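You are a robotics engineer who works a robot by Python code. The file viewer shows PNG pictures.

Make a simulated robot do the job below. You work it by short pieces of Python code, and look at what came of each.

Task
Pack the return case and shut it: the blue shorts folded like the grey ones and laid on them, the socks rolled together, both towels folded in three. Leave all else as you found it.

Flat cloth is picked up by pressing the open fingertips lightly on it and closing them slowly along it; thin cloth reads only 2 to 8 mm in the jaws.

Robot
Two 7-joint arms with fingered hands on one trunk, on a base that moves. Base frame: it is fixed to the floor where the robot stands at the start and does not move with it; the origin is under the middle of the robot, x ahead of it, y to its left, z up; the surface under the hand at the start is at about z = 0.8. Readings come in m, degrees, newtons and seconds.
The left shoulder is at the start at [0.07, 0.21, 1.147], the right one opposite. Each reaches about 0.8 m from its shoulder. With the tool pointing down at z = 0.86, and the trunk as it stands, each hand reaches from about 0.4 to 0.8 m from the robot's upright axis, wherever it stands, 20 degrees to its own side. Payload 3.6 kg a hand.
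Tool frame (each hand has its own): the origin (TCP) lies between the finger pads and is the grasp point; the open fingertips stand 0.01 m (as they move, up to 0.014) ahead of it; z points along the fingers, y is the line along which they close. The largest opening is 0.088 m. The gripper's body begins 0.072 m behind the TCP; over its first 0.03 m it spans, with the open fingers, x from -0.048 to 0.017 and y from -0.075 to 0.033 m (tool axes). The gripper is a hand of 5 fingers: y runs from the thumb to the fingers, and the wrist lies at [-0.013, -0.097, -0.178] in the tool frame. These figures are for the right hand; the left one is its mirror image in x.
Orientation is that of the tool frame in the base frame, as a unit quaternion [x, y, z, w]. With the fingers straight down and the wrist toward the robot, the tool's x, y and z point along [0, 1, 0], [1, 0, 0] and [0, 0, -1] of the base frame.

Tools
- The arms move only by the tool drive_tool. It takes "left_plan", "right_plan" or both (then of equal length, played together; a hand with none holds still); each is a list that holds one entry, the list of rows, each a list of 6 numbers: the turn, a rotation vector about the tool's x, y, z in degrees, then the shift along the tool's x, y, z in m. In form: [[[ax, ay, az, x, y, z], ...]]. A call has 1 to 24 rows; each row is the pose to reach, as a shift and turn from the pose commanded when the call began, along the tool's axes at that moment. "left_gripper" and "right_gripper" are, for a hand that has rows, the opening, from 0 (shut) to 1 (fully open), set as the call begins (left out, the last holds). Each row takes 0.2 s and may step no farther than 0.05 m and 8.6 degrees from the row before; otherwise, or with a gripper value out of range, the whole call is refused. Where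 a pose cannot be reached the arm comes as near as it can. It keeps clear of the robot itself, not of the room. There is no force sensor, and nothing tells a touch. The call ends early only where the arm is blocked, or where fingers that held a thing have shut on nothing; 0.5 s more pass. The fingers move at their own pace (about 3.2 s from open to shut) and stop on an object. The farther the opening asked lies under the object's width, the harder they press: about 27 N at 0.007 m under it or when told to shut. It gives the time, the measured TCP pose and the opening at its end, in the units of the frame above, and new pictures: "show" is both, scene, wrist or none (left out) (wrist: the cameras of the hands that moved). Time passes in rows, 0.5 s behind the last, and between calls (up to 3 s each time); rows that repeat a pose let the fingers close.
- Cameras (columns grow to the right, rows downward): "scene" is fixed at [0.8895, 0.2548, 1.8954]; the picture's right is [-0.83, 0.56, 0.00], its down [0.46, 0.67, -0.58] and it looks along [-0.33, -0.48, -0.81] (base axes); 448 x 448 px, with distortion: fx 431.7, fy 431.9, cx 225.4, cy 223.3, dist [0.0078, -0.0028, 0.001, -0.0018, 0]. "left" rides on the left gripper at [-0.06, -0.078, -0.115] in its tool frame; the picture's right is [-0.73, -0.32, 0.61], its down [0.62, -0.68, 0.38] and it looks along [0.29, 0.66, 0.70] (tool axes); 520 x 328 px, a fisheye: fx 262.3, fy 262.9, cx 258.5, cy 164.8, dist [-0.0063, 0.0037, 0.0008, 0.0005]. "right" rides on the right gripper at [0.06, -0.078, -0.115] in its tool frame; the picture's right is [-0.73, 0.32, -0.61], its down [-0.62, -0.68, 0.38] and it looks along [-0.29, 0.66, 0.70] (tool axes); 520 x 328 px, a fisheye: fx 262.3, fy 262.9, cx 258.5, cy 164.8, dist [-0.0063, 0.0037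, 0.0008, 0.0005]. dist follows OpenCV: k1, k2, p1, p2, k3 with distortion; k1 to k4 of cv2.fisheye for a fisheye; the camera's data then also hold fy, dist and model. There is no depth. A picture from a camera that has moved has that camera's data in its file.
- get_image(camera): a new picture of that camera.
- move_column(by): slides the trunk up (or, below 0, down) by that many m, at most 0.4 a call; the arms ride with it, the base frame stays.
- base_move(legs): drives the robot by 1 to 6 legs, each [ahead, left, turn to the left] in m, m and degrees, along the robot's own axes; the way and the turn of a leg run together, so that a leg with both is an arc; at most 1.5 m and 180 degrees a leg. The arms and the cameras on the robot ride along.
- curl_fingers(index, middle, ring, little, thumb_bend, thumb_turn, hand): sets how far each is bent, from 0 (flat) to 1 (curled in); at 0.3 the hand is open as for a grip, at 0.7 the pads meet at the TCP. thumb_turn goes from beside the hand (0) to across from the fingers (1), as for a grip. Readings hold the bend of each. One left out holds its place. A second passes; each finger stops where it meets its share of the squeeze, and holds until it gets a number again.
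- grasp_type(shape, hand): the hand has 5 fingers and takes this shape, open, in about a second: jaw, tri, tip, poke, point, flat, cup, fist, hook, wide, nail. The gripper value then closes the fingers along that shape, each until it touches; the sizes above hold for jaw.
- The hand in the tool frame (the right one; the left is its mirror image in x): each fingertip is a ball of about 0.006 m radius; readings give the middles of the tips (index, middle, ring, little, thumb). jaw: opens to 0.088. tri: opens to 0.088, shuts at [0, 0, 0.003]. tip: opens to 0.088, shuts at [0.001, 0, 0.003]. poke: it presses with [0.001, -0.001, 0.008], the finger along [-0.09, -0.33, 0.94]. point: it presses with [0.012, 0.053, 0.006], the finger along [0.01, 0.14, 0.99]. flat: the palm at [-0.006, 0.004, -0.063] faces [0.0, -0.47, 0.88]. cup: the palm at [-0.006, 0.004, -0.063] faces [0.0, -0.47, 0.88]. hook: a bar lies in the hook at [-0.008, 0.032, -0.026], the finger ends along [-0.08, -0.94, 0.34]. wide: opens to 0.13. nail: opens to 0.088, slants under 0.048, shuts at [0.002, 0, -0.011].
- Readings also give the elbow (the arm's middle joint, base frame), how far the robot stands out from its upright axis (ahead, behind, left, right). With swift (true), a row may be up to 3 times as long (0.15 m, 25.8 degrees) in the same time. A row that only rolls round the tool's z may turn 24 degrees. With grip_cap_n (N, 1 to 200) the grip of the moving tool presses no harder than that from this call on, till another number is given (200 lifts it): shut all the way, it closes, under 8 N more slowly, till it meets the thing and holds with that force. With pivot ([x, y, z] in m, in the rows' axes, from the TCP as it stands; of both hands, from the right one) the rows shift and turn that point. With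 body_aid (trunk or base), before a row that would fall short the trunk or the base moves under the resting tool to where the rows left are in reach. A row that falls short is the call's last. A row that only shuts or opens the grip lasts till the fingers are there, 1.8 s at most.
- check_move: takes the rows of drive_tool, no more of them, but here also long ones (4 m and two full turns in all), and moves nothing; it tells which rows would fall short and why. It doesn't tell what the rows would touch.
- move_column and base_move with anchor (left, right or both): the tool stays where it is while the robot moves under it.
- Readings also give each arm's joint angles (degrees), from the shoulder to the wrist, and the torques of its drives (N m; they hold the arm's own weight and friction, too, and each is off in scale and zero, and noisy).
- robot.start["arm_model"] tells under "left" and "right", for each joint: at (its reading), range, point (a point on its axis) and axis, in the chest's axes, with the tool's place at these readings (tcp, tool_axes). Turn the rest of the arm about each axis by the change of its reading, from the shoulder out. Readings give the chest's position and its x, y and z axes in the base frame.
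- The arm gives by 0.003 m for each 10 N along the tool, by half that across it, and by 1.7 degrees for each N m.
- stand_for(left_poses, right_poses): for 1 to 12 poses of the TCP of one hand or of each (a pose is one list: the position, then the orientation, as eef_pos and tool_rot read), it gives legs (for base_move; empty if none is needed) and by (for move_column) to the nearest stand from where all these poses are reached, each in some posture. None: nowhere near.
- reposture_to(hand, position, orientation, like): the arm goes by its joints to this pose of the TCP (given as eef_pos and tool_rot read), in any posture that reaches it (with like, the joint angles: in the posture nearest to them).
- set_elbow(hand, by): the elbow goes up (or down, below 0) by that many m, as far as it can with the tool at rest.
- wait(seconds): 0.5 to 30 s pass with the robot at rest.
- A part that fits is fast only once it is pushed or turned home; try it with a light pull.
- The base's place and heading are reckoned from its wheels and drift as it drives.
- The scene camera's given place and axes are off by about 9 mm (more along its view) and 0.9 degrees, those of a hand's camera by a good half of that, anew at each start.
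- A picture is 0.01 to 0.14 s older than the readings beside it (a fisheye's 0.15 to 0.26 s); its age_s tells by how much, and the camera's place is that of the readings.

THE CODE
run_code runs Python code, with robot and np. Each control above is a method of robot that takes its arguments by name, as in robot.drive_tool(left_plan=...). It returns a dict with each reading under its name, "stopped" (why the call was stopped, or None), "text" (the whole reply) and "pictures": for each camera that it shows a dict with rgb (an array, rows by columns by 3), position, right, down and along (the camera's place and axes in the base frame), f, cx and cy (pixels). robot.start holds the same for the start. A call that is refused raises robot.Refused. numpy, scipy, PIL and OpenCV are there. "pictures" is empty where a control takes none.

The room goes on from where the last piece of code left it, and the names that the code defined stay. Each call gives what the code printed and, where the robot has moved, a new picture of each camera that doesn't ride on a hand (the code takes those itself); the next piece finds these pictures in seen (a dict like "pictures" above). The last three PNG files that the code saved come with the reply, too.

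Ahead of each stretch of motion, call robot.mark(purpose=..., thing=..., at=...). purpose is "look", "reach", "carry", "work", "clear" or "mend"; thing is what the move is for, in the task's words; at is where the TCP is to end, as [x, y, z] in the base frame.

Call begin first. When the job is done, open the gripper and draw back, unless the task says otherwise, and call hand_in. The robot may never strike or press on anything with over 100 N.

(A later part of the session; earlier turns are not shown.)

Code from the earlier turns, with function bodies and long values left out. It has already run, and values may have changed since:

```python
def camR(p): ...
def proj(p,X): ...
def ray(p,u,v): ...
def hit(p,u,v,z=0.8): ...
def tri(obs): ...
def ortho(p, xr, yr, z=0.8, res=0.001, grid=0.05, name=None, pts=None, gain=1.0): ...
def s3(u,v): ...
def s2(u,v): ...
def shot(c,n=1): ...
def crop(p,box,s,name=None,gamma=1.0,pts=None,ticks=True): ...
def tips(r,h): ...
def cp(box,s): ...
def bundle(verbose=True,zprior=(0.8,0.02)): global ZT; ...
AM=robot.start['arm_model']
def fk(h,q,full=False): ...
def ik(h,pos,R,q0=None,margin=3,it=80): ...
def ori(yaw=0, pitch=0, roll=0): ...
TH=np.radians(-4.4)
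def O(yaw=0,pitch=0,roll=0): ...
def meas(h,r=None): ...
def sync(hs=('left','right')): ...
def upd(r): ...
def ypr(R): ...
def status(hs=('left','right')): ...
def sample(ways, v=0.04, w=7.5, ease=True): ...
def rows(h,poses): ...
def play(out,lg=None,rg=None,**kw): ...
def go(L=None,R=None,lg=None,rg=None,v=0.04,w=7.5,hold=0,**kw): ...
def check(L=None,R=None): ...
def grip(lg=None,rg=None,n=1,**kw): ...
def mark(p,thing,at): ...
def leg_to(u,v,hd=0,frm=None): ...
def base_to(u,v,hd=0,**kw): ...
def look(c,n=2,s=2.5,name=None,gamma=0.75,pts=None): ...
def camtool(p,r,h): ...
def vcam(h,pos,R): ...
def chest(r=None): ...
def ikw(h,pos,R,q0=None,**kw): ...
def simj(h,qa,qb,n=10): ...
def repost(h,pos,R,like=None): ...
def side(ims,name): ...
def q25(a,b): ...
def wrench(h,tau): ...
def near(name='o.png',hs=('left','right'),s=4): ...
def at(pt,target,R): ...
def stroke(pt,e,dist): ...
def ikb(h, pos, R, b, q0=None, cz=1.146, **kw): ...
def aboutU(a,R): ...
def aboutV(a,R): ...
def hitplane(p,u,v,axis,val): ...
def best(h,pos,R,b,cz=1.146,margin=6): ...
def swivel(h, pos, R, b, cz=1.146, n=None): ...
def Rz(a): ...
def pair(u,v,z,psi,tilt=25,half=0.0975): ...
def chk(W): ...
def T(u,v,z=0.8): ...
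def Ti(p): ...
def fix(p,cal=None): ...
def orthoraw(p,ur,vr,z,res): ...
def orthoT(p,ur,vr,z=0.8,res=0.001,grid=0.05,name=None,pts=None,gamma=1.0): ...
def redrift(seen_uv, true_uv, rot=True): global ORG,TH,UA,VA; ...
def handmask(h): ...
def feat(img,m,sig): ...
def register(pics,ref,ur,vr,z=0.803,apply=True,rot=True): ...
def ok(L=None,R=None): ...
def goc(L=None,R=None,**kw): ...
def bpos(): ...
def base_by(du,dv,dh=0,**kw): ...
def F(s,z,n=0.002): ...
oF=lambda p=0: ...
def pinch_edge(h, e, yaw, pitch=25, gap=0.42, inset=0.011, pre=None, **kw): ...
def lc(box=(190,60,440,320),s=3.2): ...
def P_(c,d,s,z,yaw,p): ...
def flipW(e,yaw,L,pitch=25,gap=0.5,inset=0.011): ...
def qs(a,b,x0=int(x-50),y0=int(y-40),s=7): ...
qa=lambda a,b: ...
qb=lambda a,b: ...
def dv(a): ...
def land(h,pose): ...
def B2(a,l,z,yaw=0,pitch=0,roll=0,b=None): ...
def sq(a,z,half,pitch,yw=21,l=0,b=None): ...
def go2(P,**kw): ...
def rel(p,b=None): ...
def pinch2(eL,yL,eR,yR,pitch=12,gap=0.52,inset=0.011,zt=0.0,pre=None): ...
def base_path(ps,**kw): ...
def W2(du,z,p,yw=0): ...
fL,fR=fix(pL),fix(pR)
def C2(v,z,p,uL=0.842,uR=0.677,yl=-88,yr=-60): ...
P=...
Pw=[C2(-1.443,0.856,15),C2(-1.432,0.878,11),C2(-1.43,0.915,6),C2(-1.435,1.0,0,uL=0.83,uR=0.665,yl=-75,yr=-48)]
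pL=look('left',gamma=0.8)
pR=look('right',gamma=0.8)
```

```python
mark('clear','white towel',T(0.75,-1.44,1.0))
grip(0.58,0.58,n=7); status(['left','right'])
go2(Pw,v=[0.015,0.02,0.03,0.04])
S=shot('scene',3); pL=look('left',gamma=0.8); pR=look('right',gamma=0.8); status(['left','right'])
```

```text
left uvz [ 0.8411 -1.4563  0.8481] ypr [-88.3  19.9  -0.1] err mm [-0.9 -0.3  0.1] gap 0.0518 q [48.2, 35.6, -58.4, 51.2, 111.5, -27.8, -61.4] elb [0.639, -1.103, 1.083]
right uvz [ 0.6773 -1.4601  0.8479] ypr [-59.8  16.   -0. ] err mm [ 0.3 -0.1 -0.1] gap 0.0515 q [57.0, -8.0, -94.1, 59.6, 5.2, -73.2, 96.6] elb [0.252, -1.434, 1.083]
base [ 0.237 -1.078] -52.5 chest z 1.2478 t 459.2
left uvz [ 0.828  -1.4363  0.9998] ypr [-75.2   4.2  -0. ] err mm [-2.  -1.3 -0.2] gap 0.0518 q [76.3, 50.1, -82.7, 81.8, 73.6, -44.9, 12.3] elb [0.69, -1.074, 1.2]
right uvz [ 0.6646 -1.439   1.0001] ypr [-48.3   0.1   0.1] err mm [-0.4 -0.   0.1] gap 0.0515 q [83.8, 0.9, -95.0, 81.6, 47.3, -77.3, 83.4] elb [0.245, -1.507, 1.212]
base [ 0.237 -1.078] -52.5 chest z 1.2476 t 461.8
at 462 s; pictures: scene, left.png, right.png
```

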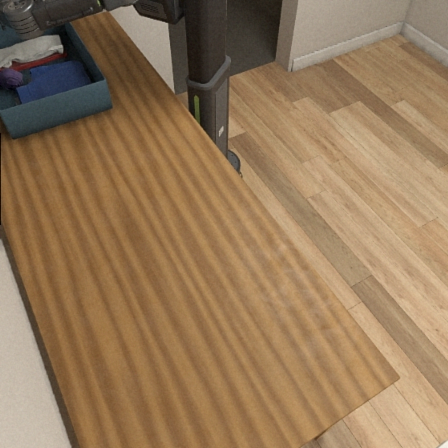

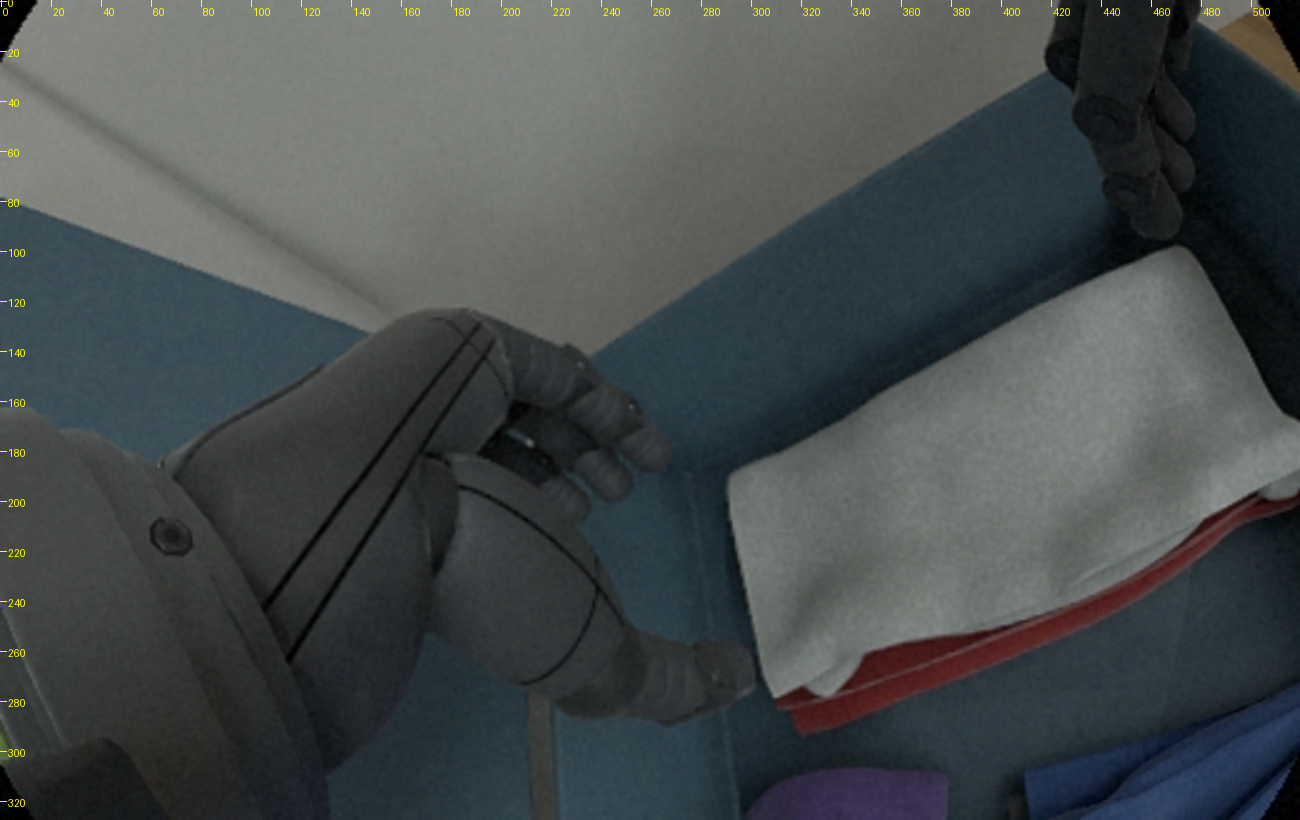

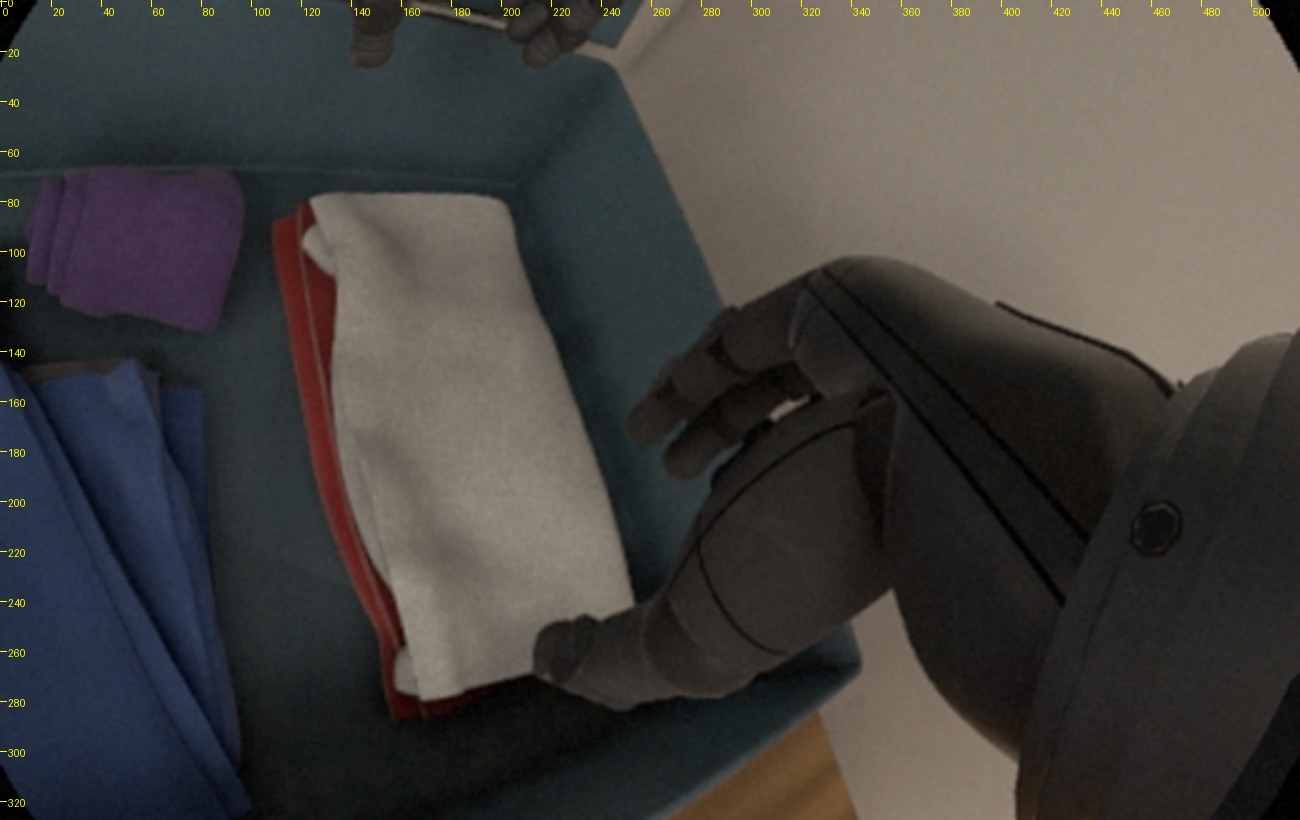

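```python
pL=shot('left',6); pR=shot('right',6); S=shot('scene',10); fL,fR=fix(pL),fix(pR)
for nm,a,b in [('hem far',(774,697),(311,199)),('F1 far bump',(825,697),(302,240)),('F2 far',(729,478),(505,200)),('hem dent',(865,655),(337,280)),('red F1 far',(803,733),(272,225))]:
    X,res=tri([(fL,*q25(*a)),(fR,*q25(*b))]); print(nm,Ti(X).round(3),res)
crop(pL,(280,80,520,310),4.5,'a.png',gamma=0.7); crop(pR,(90,60,280,300),4.5,'b.png',gamma=0.7); crop(S,(0,20,100,110),10,'c.png',gamma=0.8)
```

```text
hem far [ 0.894 -1.435  0.831] [0.0004 0.0004]
F1 far bump [ 0.871 -1.429  0.824] [0.0003 0.0003]
F2 far [ 0.889 -1.552  0.849] [0.0002 0.0002]
hem dent [ 0.848 -1.446  0.819] [0.0016 0.0016]
red F1 far [ 0.892 -1.417  0.809] [0.0009 0.0009]
at 462 s; pictures: a.png, b.png, c.png
```

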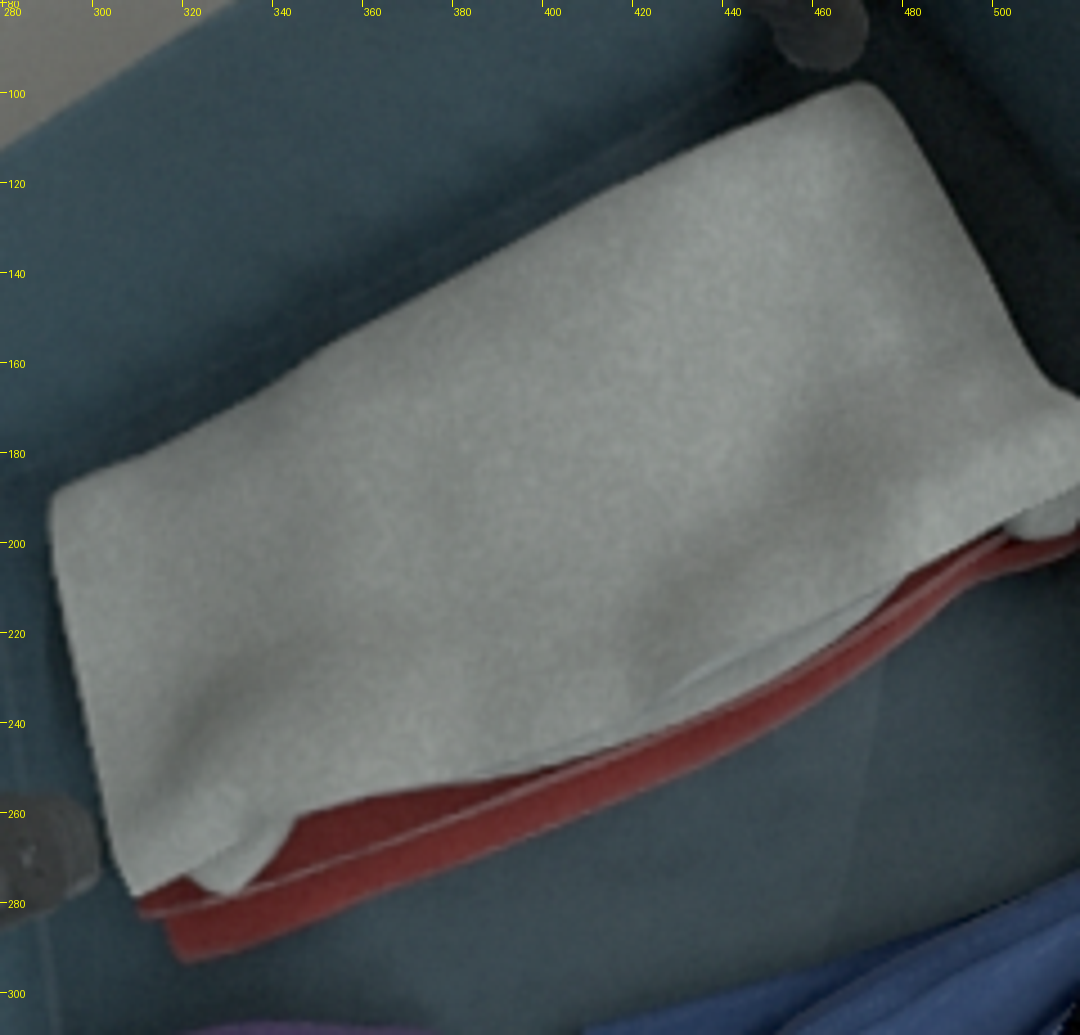

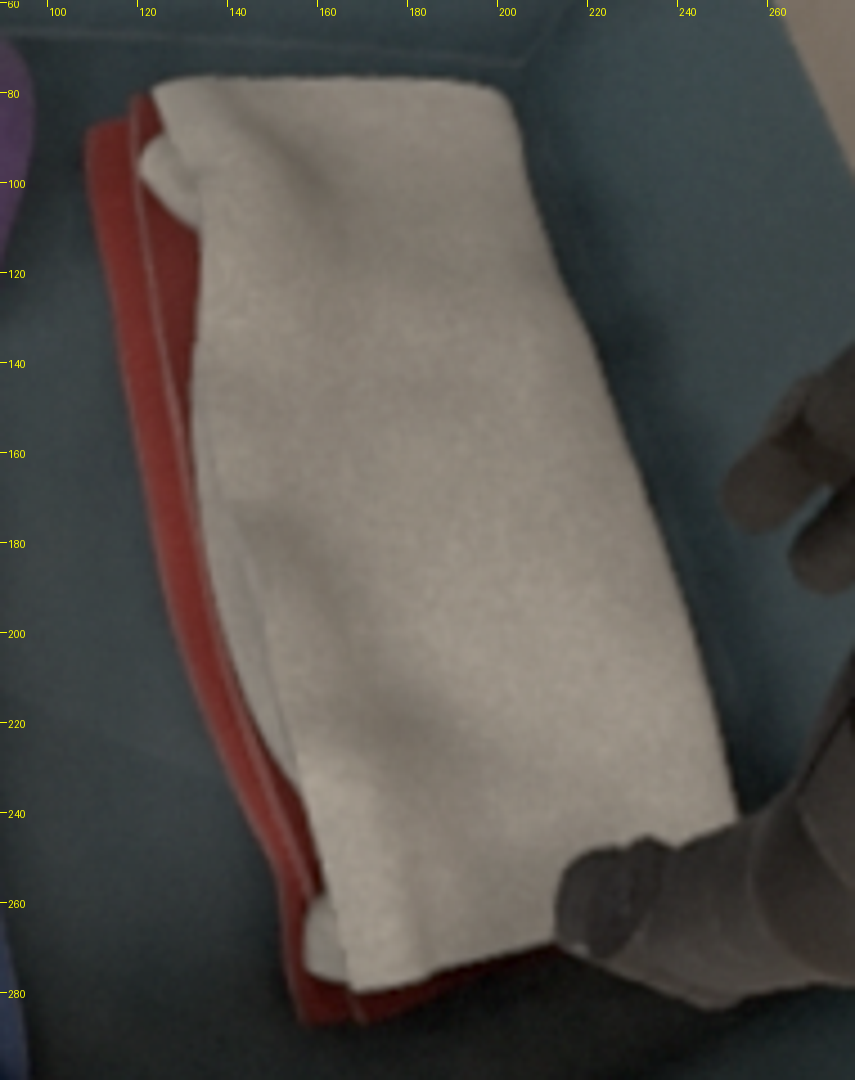

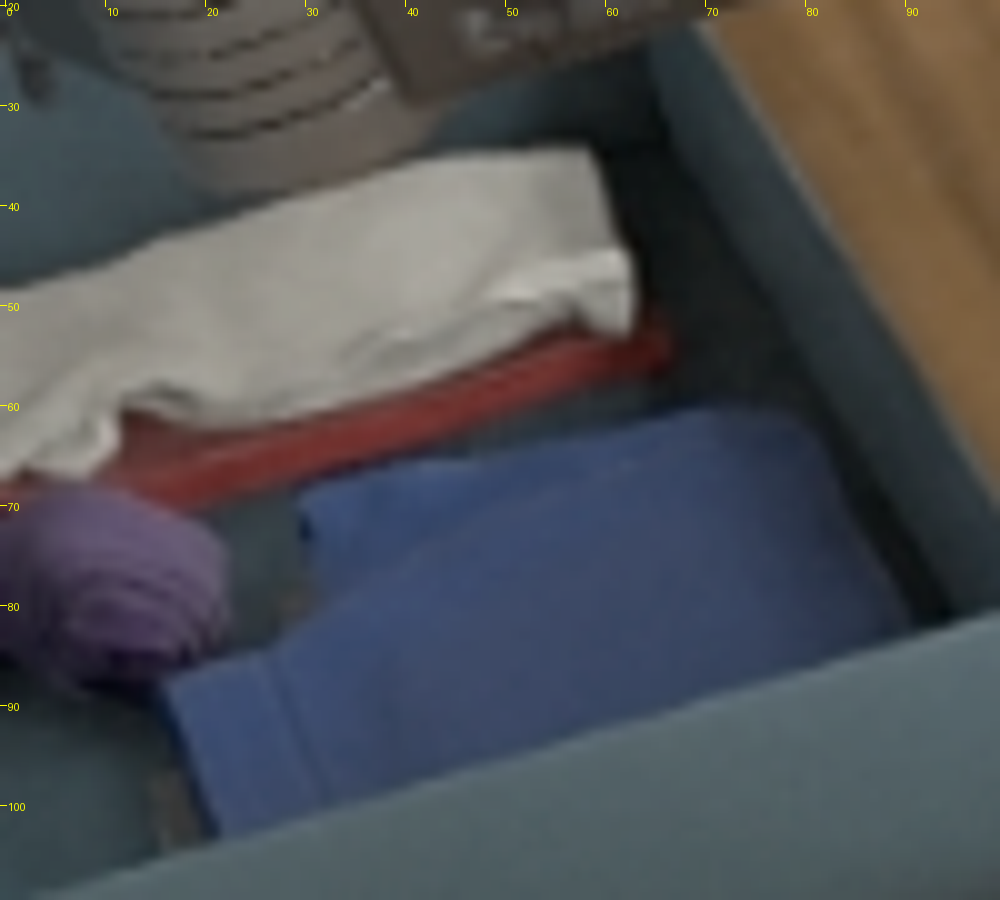

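```python
def lidpose(th,a,r=0.28,H=(0.947,0.936),ve=-1.045,ins=0.02,dn=0.0,b=0):
    t=np.radians(th); e=np.array([-np.cos(t),0,np.sin(t)]); n=np.array([np.sin(t),0,np.cos(t)]); z0=np.array([0,-1.,0])
    z0=z0*np.cos(np.radians(b))-e*np.sin(np.radians(b))
    aa=np.radians(a); z=z0*np.cos(aa)-n*np.sin(aa); y=n*np.cos(aa)+z0*np.sin(aa); x=np.cross(y,z)
    p=np.array([H[0],ve-ins,H[1]])+r*e+dn*n
    return (T(*p),Rz(np.degrees(TH))@np.stack([x,y,z],1))
rgL=np.array(AM['left']['range'])
arc=[(105,-14),(90,-8),(70,0),(45,8),(20,15),(4,20)]
res=[]
for b in [(0.237,-1.078,-52.5),(0.24,-0.95,-50),(0.24,-0.85,-50),(0.24,-0.75,-50),(0.25,-0.9,-35),(0.25,-0.8,-35),(0.25,-1.0,-35),(0.25,-0.7,-40)]:
  for bb in (0,20):
    q=[76,50,-83,82,74,-45,12]; m=[]; qs=[]
    for th,a in arc:
        q,e,el=ikb('left',*lidpose(th,a,b=bb),b,q,cz=1.248,margin=0,it=100); qs.append((q,el))
        m.append(int(np.minimum(np.array(q)-rgL[:,0],rgL[:,1]-np.array(q)).min()) if e<0.002 else -1)
    print(b,bb,m,qs[0],qs[-1])
```

```text
(0.237, -1.078, -52.5) 0 [19, 25, 2, -1, -1, -1] ([73, 110, -83, 95, 145, -3, 49], [0.64, -0.76, 1.27]) ([126, 147, -147, 102, 164, -71, -117], [0.48, -0.75, 1.08])
(0.237, -1.078, -52.5) 20 [38, 26, 14, 6, -1, -1] ([67, 109, -70, 92, 107, -23, 73], [0.65, -0.77, 1.29]) ([106, 147, -147, 117, 11, 52, 36], [0.45, -0.71, 1.15])
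(0.24, -0.95, -50) 0 [8, 0, 3, -1, -1, -1] ([64, 91, -68, 97, 27, -18, 164], [0.7, -0.69, 1.25]) ([132, 147, -147, 120, -29, 50, 80], [0.48, -0.62, 1.06])
(0.24, -0.95, -50) 20 [48, 32, 10, 0, 0, 0] ([73, 88, -67, 93, 66, -33, 111], [0.71, -0.7, 1.25]) ([37, 76, -111, 118, -100, -81, 149], [0.7, -0.72, 1.16])
(0.24, -0.85, -50) 0 [24, 4, 0, 10, 27, 22] ([49, 70, -40, 91, 29, -32, 148], [0.73, -0.67, 1.18]) ([-15, 1, 20, 105, -65, 59, 86], [0.43, -0.72, 0.94])
(0.24, -0.85, -50) 20 [39, 36, 17, 7, 16, 14] ([74, 72, -63, 86, 52, -42, 119], [0.74, -0.68, 1.23]) ([30, 64, -90, 115, -92, -67, 141], [0.7, -0.66, 1.11])
(0.24, -0.75, -50) 0 [34, 26, 22, 24, 27, 24] ([57, 49, -38, 78, 22, -39, 138], [0.74, -0.67, 1.15]) ([-4, 1, 8, 96, -68, 48, 82], [0.46, -0.67, 0.94])
(0.24, -0.75, -50) 20 [36, 36, 30, 19, 24, 22] ([77, 53, -62, 72, 44, -45, 119], [0.75, -0.67, 1.22]) ([34, 49, -84, 105, -84, -59, 135], [0.69, -0.63, 1.07])
(0.25, -0.9, -35) 0 [35, 25, 21, 23, 31, 26] ([61, 53, -50, 85, 34, -32, 137], [0.71, -0.69, 1.17]) ([-12, 11, 2, 103, -59, 55, 83], [0.44, -0.7, 0.95])
(0.25, -0.9, -35) 20 [40, 42, 22, 10, 18, 24] ([79, 54, -67, 81, 55, -41, 112], [0.73, -0.69, 1.22]) ([20, 56, -74, 112, -105, -49, 148], [0.63, -0.62, 1.07])
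(0.25, -0.8, -35) 0 [37, 31, 30, 33, 32, 29] ([65, 34, -49, 72, 25, -35, 135], [0.72, -0.68, 1.16]) ([0, 6, -9, 93, -63, 46, 80], [0.47, -0.66, 0.94])
(0.25, -0.8, -35) 20 [38, 38, 34, 22, 29, 33] ([81, 37, -67, 66, 47, -43, 115], [0.74, -0.68, 1.22]) ([34, 41, -83, 103, -92, -48, 138], [0.65, -0.61, 1.04])
(0.25, -1.0, -35) 0 [35, 7, 3, 19, 25, 12] ([63, 71, -59, 92, 45, -21, 137], [0.69, -0.7, 1.21]) ([-20, 11, 18, 106, -55, 69, 86], [0.4, -0.77, 0.96])
(0.25, -1.0, -35) 20 [45, 36, 10, -1, 0, 0] ([78, 70, -68, 87, 68, -36, 103], [0.7, -0.71, 1.23]) ([67, 64, -141, 116, -99, -81, 152], [0.69, -0.72, 1.17])
(0.25, -0.7, -40) 0 [37, 30, 29, 32, 21, 19] ([69, 24, -46, 56, 17, -34, 135], [0.72, -0.68, 1.16]) ([8, -4, -7, 82, -69, 44, 77], [0.48, -0.65, 0.95])
(0.25, -0.7, -40) 20 [40, 38, 34, 30, 28, 26] ([84, 26, -67, 49, 44, -41, 115], [0.73, -0.69, 1.23]) ([47, 30, -93, 91, -80, -55, 136], [0.68, -0.62, 1.05])
at 462 s; pictures: none, as the robot has not moved
```

```python
Lpack,Rpack=pL,pR
mark('reach','lid of the return case',lidpose(105,-14,b=20)[0])
WL=[B2(0.60,0.25,1.08,-25,10),B2(0.58,0.27,1.18,-25,30)]; WR=[B2(0.50,-0.08,1.02,10,-5),B2(0.43,-0.29,0.99,25,-8)]
goc(L=WL,R=WR,lg=0.4,rg=0.5,v=0.045)
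base_path([(0.245,-0.80,-35)])
S=shot('scene',3); pL=look('left',gamma=0.8); pR=look('right',gamma=0.8); status(['left','right'])
```

```text
None [  0.241  -0.797 -34.965]
left uvz [ 0.8703 -0.907   1.181 ] ypr [-59.8  30.    0.2] err mm [0. 0. 0.] gap 0.0344 q [79.8, 74.4, -70.7, 111.4, 71.7, -34.8, 20.4] elb [0.634, -0.521, 1.237]
right uvz [ 0.4267 -1.2807  0.9907] ypr [-10.   -8.    0.1] err mm [0. 0. 0.] gap 0.044 q [97.9, 81.4, -111.9, 124.3, 71.5, -50.3, 23.7] elb [0.001, -1.306, 1.246]
base [ 0.241 -0.797] -35.0 chest z 1.2469 t 467.5
at 468 s; pictures: scene, left.png, right.png
```

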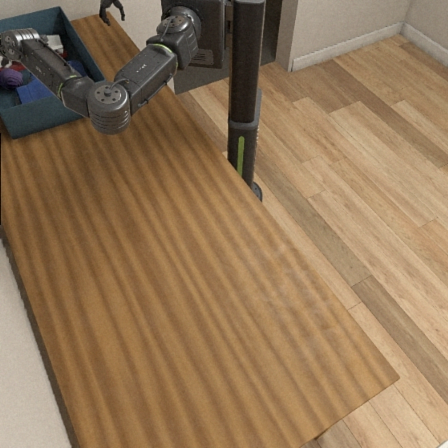

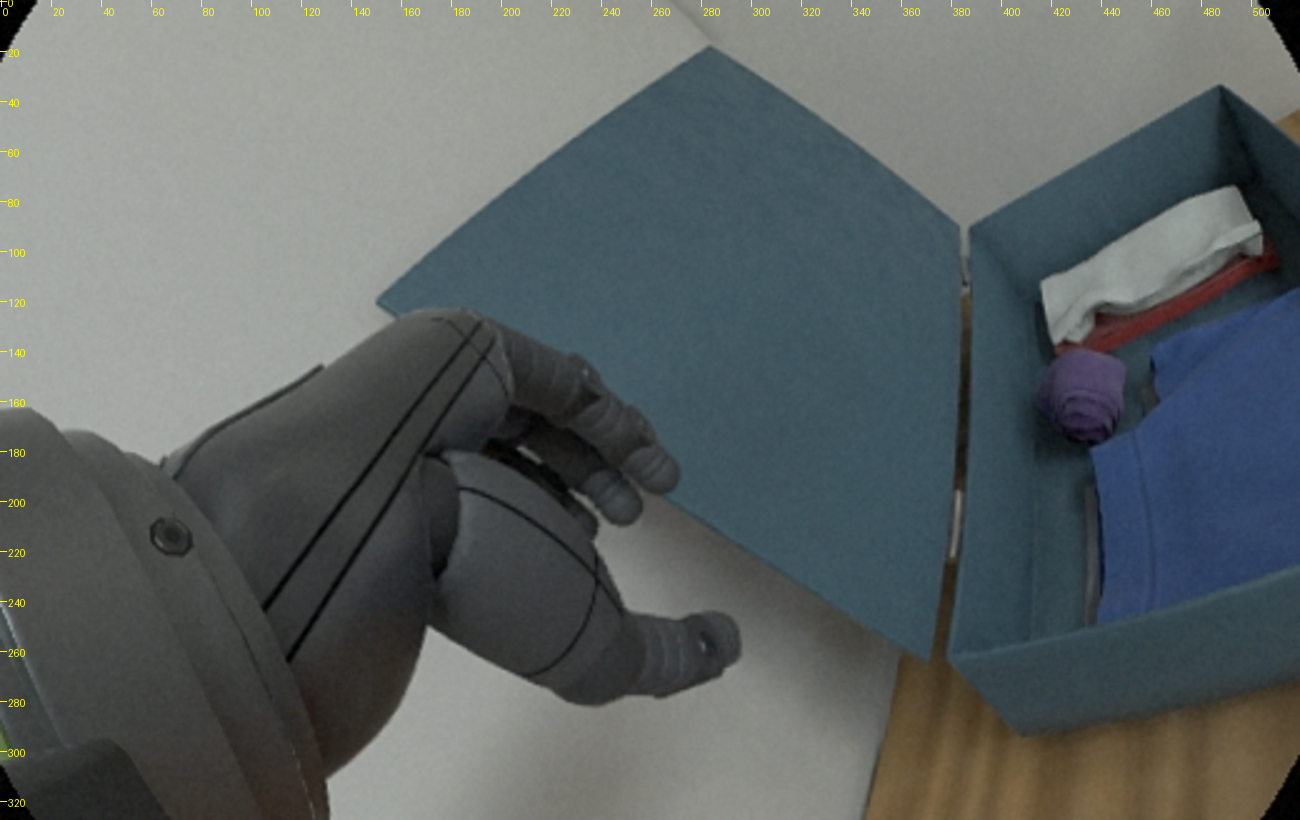

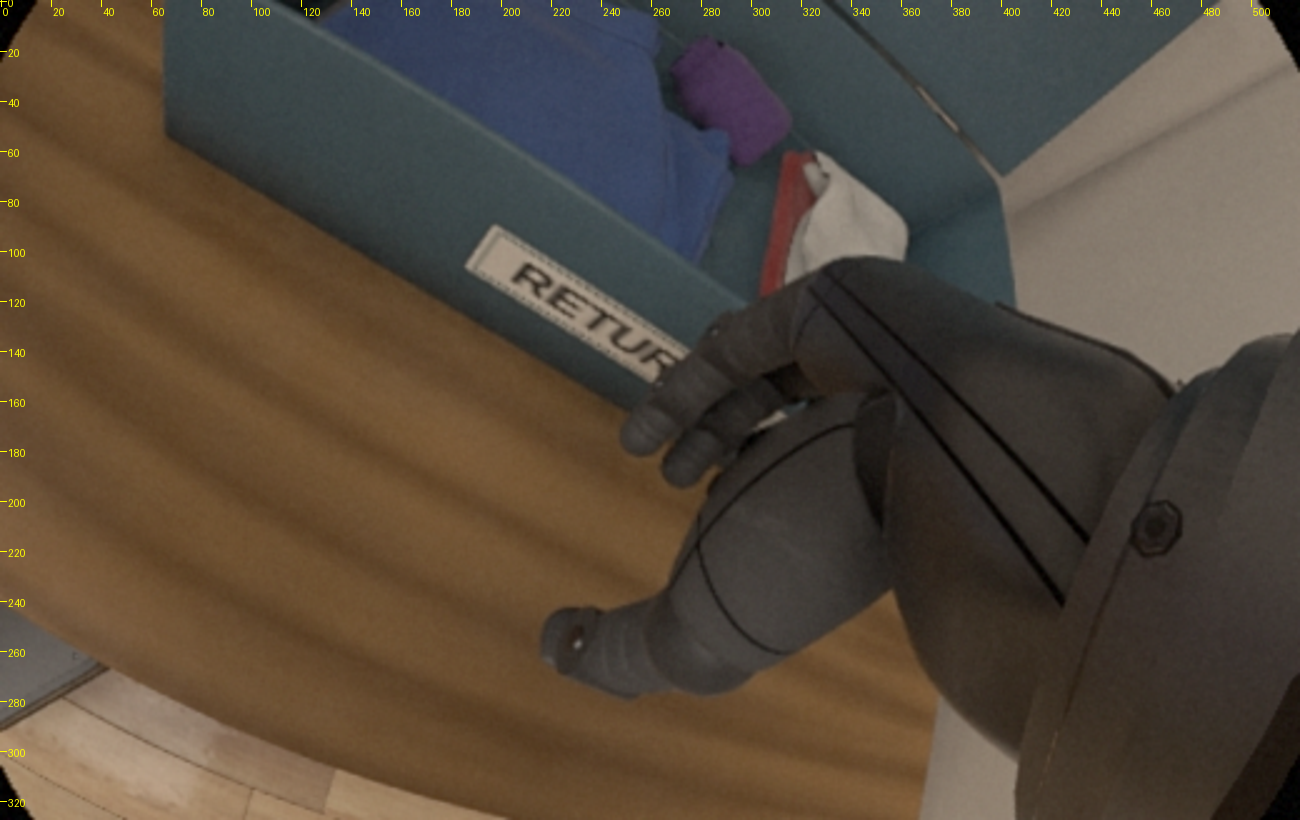

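```python
pL=shot('left',10); pR=shot('right',10); fL,fR=fix(pL),fix(pR)
crop(pL,(400,60,520,190),8,'a.png',gamma=0.8); crop(pR,(255,5,375,125),8,'b.png',gamma=0.7)
print('rim far-left',Ti(hit(fL,*q25(948,657),0.93)).round(4),'foot far-left',Ti(hit(fL,*q25(1025,737),0.80)).round(4))
print('left rim',[Ti(hit(fL,*q25(*a),0.93)).round(4) for a in [(1100,627),(1295,570)]],'left foot',[Ti(hit(fL,*q25(*a),0.80)).round(4) for a in [(1160,710),(1295,680)]])
print('near-left foot',Ti(hit(fR,*q25(165,133),0.80)).round(4))
for nm,a,b in [('lid right bottom',(961,227),(1004,177)),('rim far right',(969,228),(1001,183))]:
    X,res=tri([(fL,*q25(*a)),(fR,*q25(*b))]); print(nm,Ti(X).round(4),res)
print('table back edge',[Ti(hit(fL,*q25(*a),0.80)).round(4) for a in [(899,660),(864,815)]])
for ve in (-1.035,-1.045):
    print(ve,[hitplane(fL,*q25(*a),1,ve) for a in [(931,663),(800,578),(665,497),(376,302)]])
print([hitplane(fL,*q25(*a),1,-1.61) for a in [(961,227),(710,45)]])
```

```text
rim far-left [ 0.9405 -1.0272  0.93  ] foot far-left [ 0.9354 -1.0251  0.8   ]
left rim [array([ 0.8426, -1.0266,  0.93  ]), array([ 0.7295, -1.0266,  0.93  ])] left foot [array([ 0.8315, -1.0291,  0.8   ]), array([ 0.7336, -1.027 ,  0.8   ])]
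near-left foot [ 0.567  -1.0289  0.8   ]
lid right bottom [ 0.9504 -1.5924  0.9408] [0.0008 0.0008]
rim far right [ 0.9421 -1.591   0.9359] [0.0016 0.0016]
table back edge [array([ 1.0675, -1.1132,  0.8   ]), array([ 1.0637, -0.9651,  0.8   ])]
-1.035 [array([ 0.9774, -1.035 ,  0.9057]), array([ 1.0041, -1.035 ,  1.021 ]), array([ 1.0333, -1.035 ,  1.1102]), array([ 1.0886, -1.035 ,  1.3032])]
-1.045 [array([ 0.9882, -1.045 ,  0.8891]), array([ 1.0162, -1.045 ,  1.01  ]), array([ 1.0467, -1.045 ,  1.1035]), array([ 1.1047, -1.045 ,  1.3058])]
[array([ 0.9772, -1.61  ,  0.9291]), array([ 1.0808, -1.61  ,  1.303 ])]
at 468 s; pictures: a.png, b.png
```

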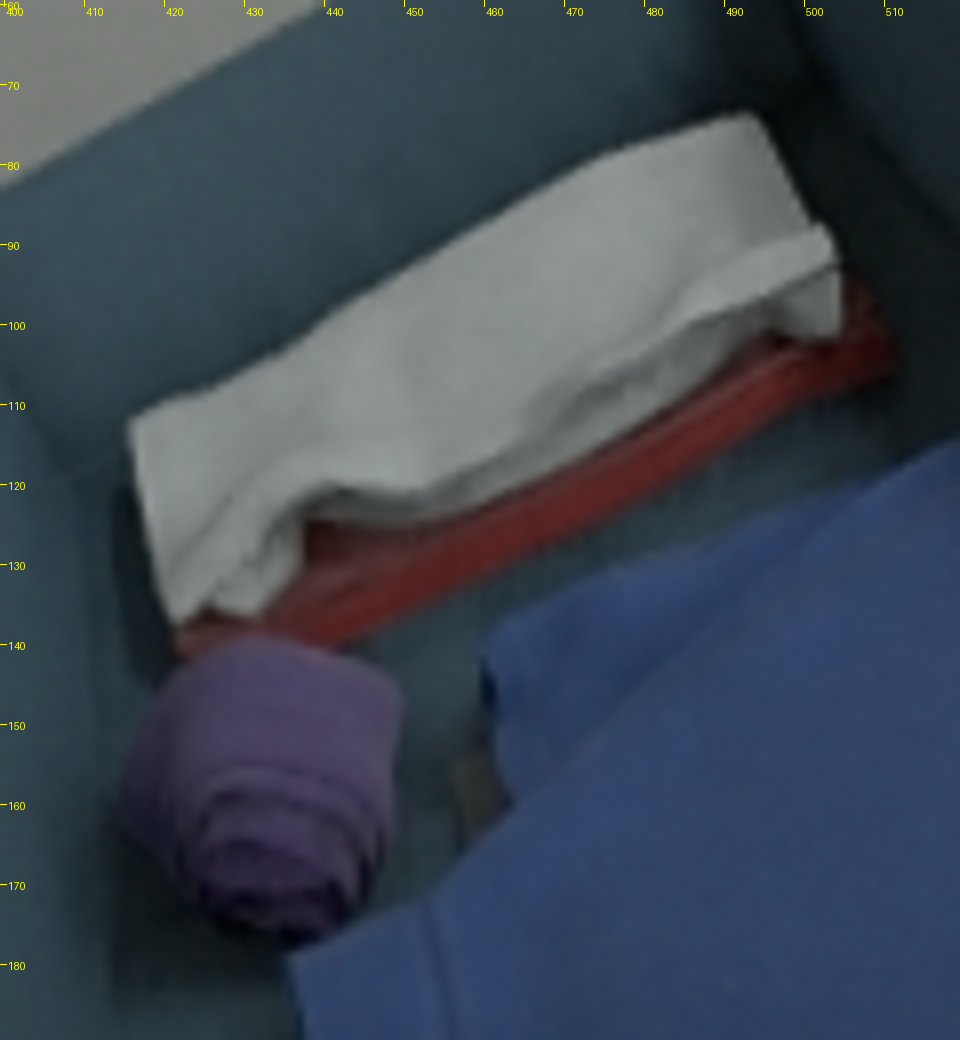

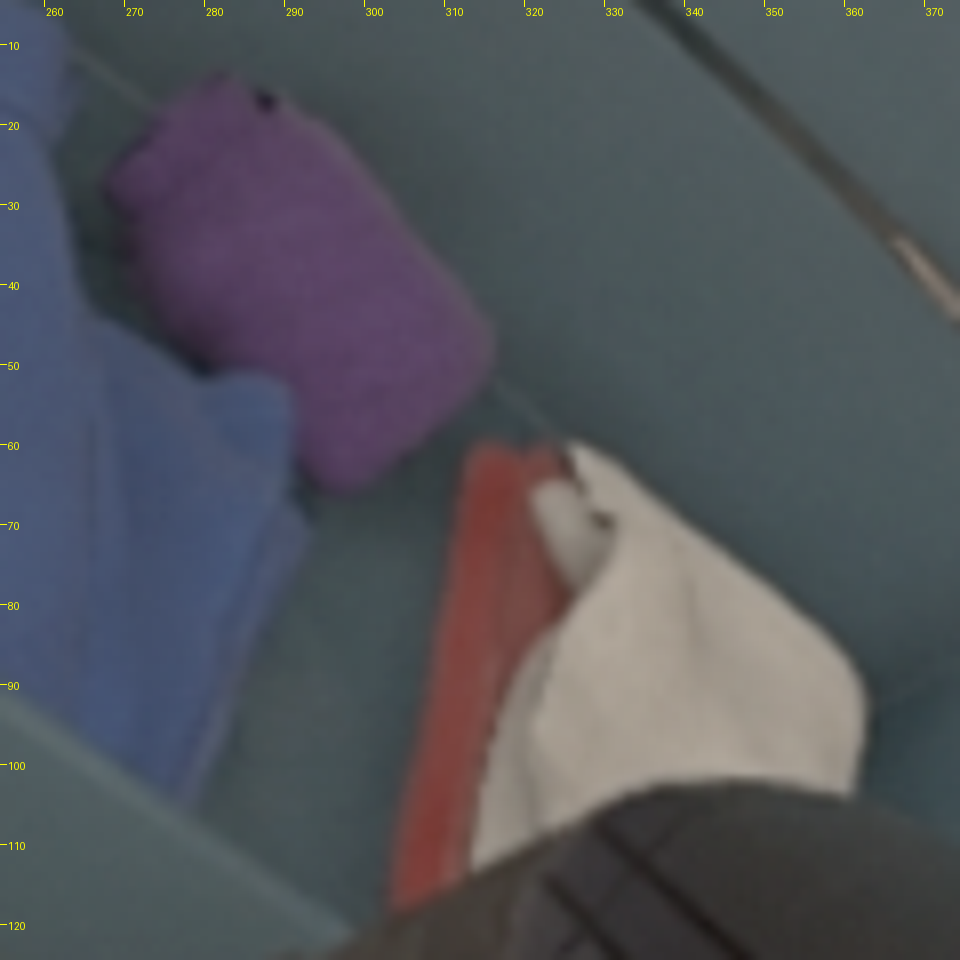

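```python
Lfar=pL
LP=dict(r=0.265,H=(0.950,0.938),ve=-1.019,b=20)
pre=lidpose(105.5,-18,ins=-0.035,**LP); print(Ti(pre[0]))
path=[lidpose(105.5,-18,ins=0.02,**LP)]+[lidpose(th,a,ins=0.02,**LP) for th,a in [(90,-10),(70,0),(45,8),(20,15),(4,20)]]
print(ok([pre]+path))
goc(L=[pre],lg=0.38,v=0.035)
pL=look('left',gamma=0.8); status(['left'])
```

```text
[ 1.02081817 -0.984       1.19336207]
True
left uvz [ 1.022  -0.9854  1.1924] ypr [ 36.5 -21.  -64.6] err mm [ 1.2 -1.4 -1. ] gap 0.0332 q [70.9, 45.9, -53.9, 77.2, 42.5, -47.8, 112.9] elb [0.675, -0.657, 1.188]
base [ 0.241 -0.797] -35.0 chest z 1.2468 t 471.3
at 471 s; pictures: scene, left.png
```

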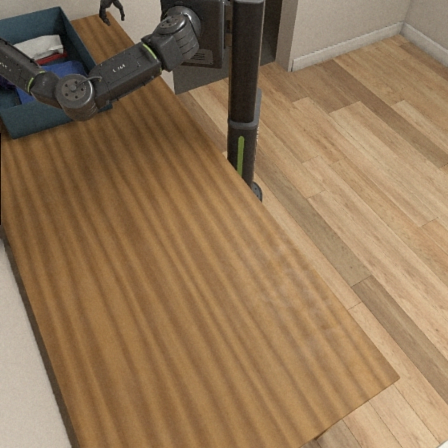

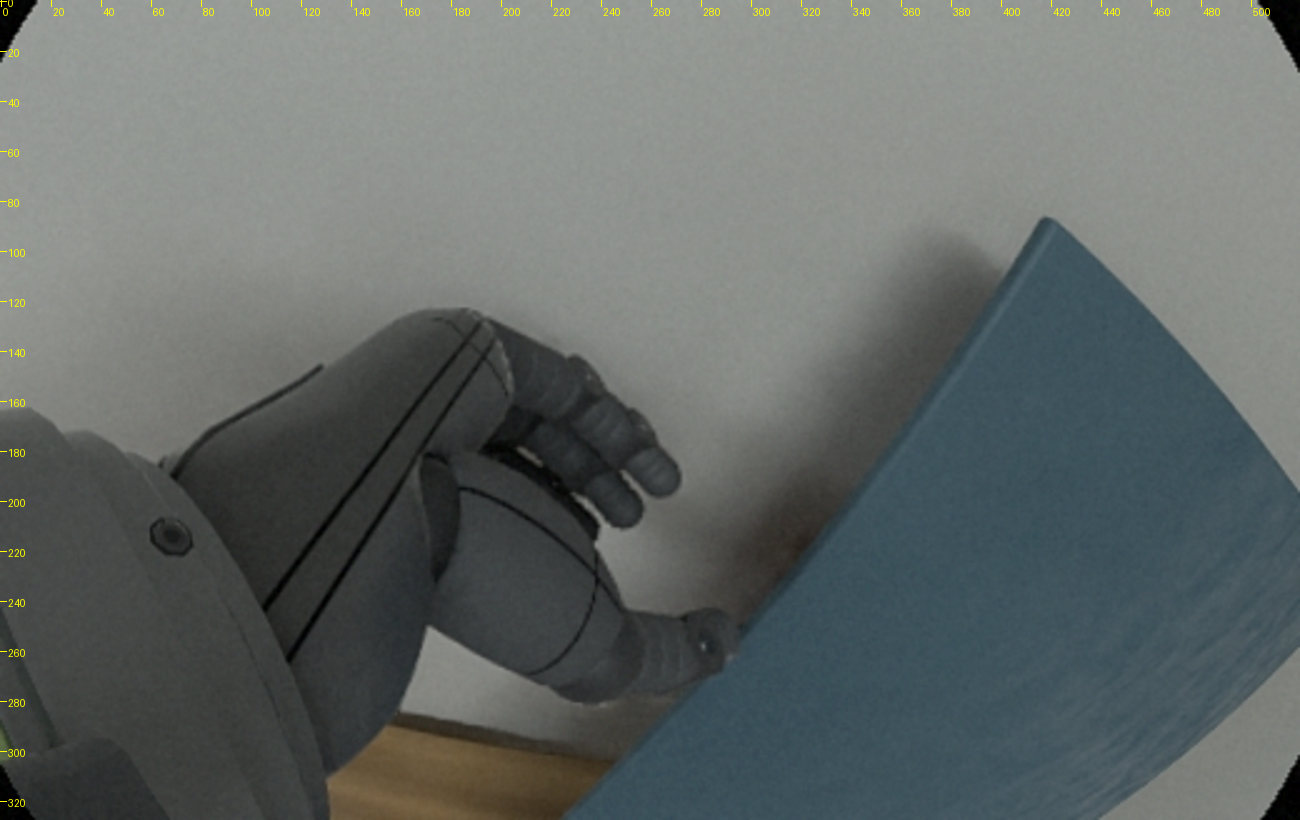

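```python
fL=fix(pL); fF=fix(Lfar)
X,res=tri([(fF,*q25(377,301)),(fL,*q25(1046,219))]); print('top left',Ti(X).round(4),res)
for ve in (-1.014,-1.02,-1.027):
    print(ve,[hitplane(fL,*q25(*a),1,ve) for a in [(1048,220),(900,443),(760,617),(570,815)]])
print('table back edge',[Ti(hit(fL,*q25(*a),0.80)).round(3) for a in [(395,725),(605,760)]])
crop(pL,(380,70,460,150),8,'a.png',gamma=0.8)
```

```text
top left [ 1.0518 -1.021   1.2979] [0.0009 0.0009]
-1.014 [array([ 1.0494, -1.014 ,  1.2981]), array([ 1.0336, -1.014 ,  1.2427]), array([ 1.0188, -1.014 ,  1.1862]), array([ 0.9872, -1.014 ,  1.0579])]
-1.02 [array([ 1.0564, -1.02  ,  1.2975]), array([ 1.0395, -1.02  ,  1.2386]), array([ 1.0238, -1.02  ,  1.1785]), array([ 0.9902, -1.02  ,  1.0419])]
-1.027 [array([ 1.0645, -1.027 ,  1.2967]), array([ 1.0465, -1.027 ,  1.2337]), array([ 1.0297, -1.027 ,  1.1694]), array([ 0.9937, -1.027 ,  1.0232])]
table back edge [array([ 1.069, -0.97 ,  0.8  ]), array([ 1.075, -1.145,  0.8  ])]
at 471 s; pictures: a.png
```

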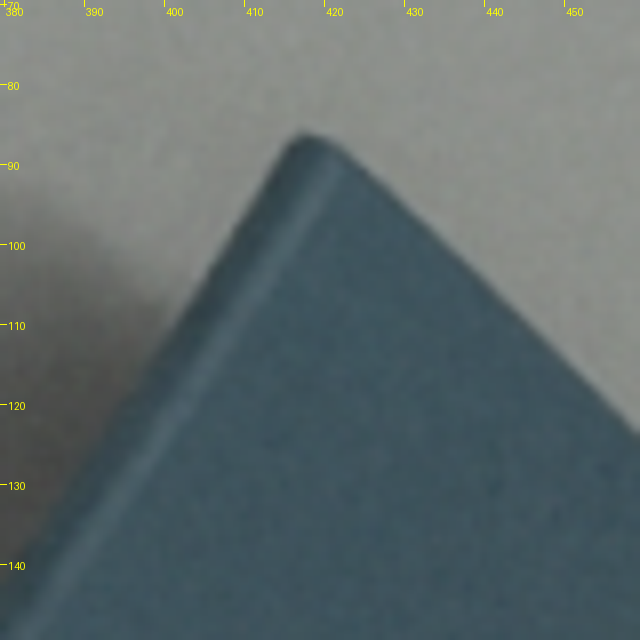

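```python
LP=dict(r=0.265,H=(0.948,0.936),ve=-1.021,b=20)
def lp(th,a,ins=0.025,dn=None): return lidpose(th,a,ins=ins,dn=0.003+0.007*th/104.5 if dn is None else dn,**LP)
print(Ti(lp(104.5,-16)[0]))
goc(L=[lp(104.5,-16,ins=0.0),lp(104.5,-14)],v=0.02)
pL0=look('left',gamma=0.8,name='b.png')
mark('work','lid of the return case',lp(3,18)[0])
goc(L=[lp(100,-11),lp(94,-8),lp(86,-5)],lg=0.2,v=0.016)
pL=look('left',gamma=0.8); pR=look('right',gamma=0.8); status(['left'])
```

```text
[ 1.02403218 -1.046       1.19005532]
left uvz [ 0.9391 -1.0474  1.2003] ypr [-10.2  16.  -69.6] err mm [ 0.9 -1.4 -0.7] gap 0.0133 q [64.9, 45.4, -54.5, 91.7, 27.1, -39.7, 117.6] elb [0.669, -0.655, 1.164]
base [ 0.241 -0.797] -35.0 chest z 1.2475 t 474.3
at 474 s; pictures: scene, b.png, left.png, right.png
```

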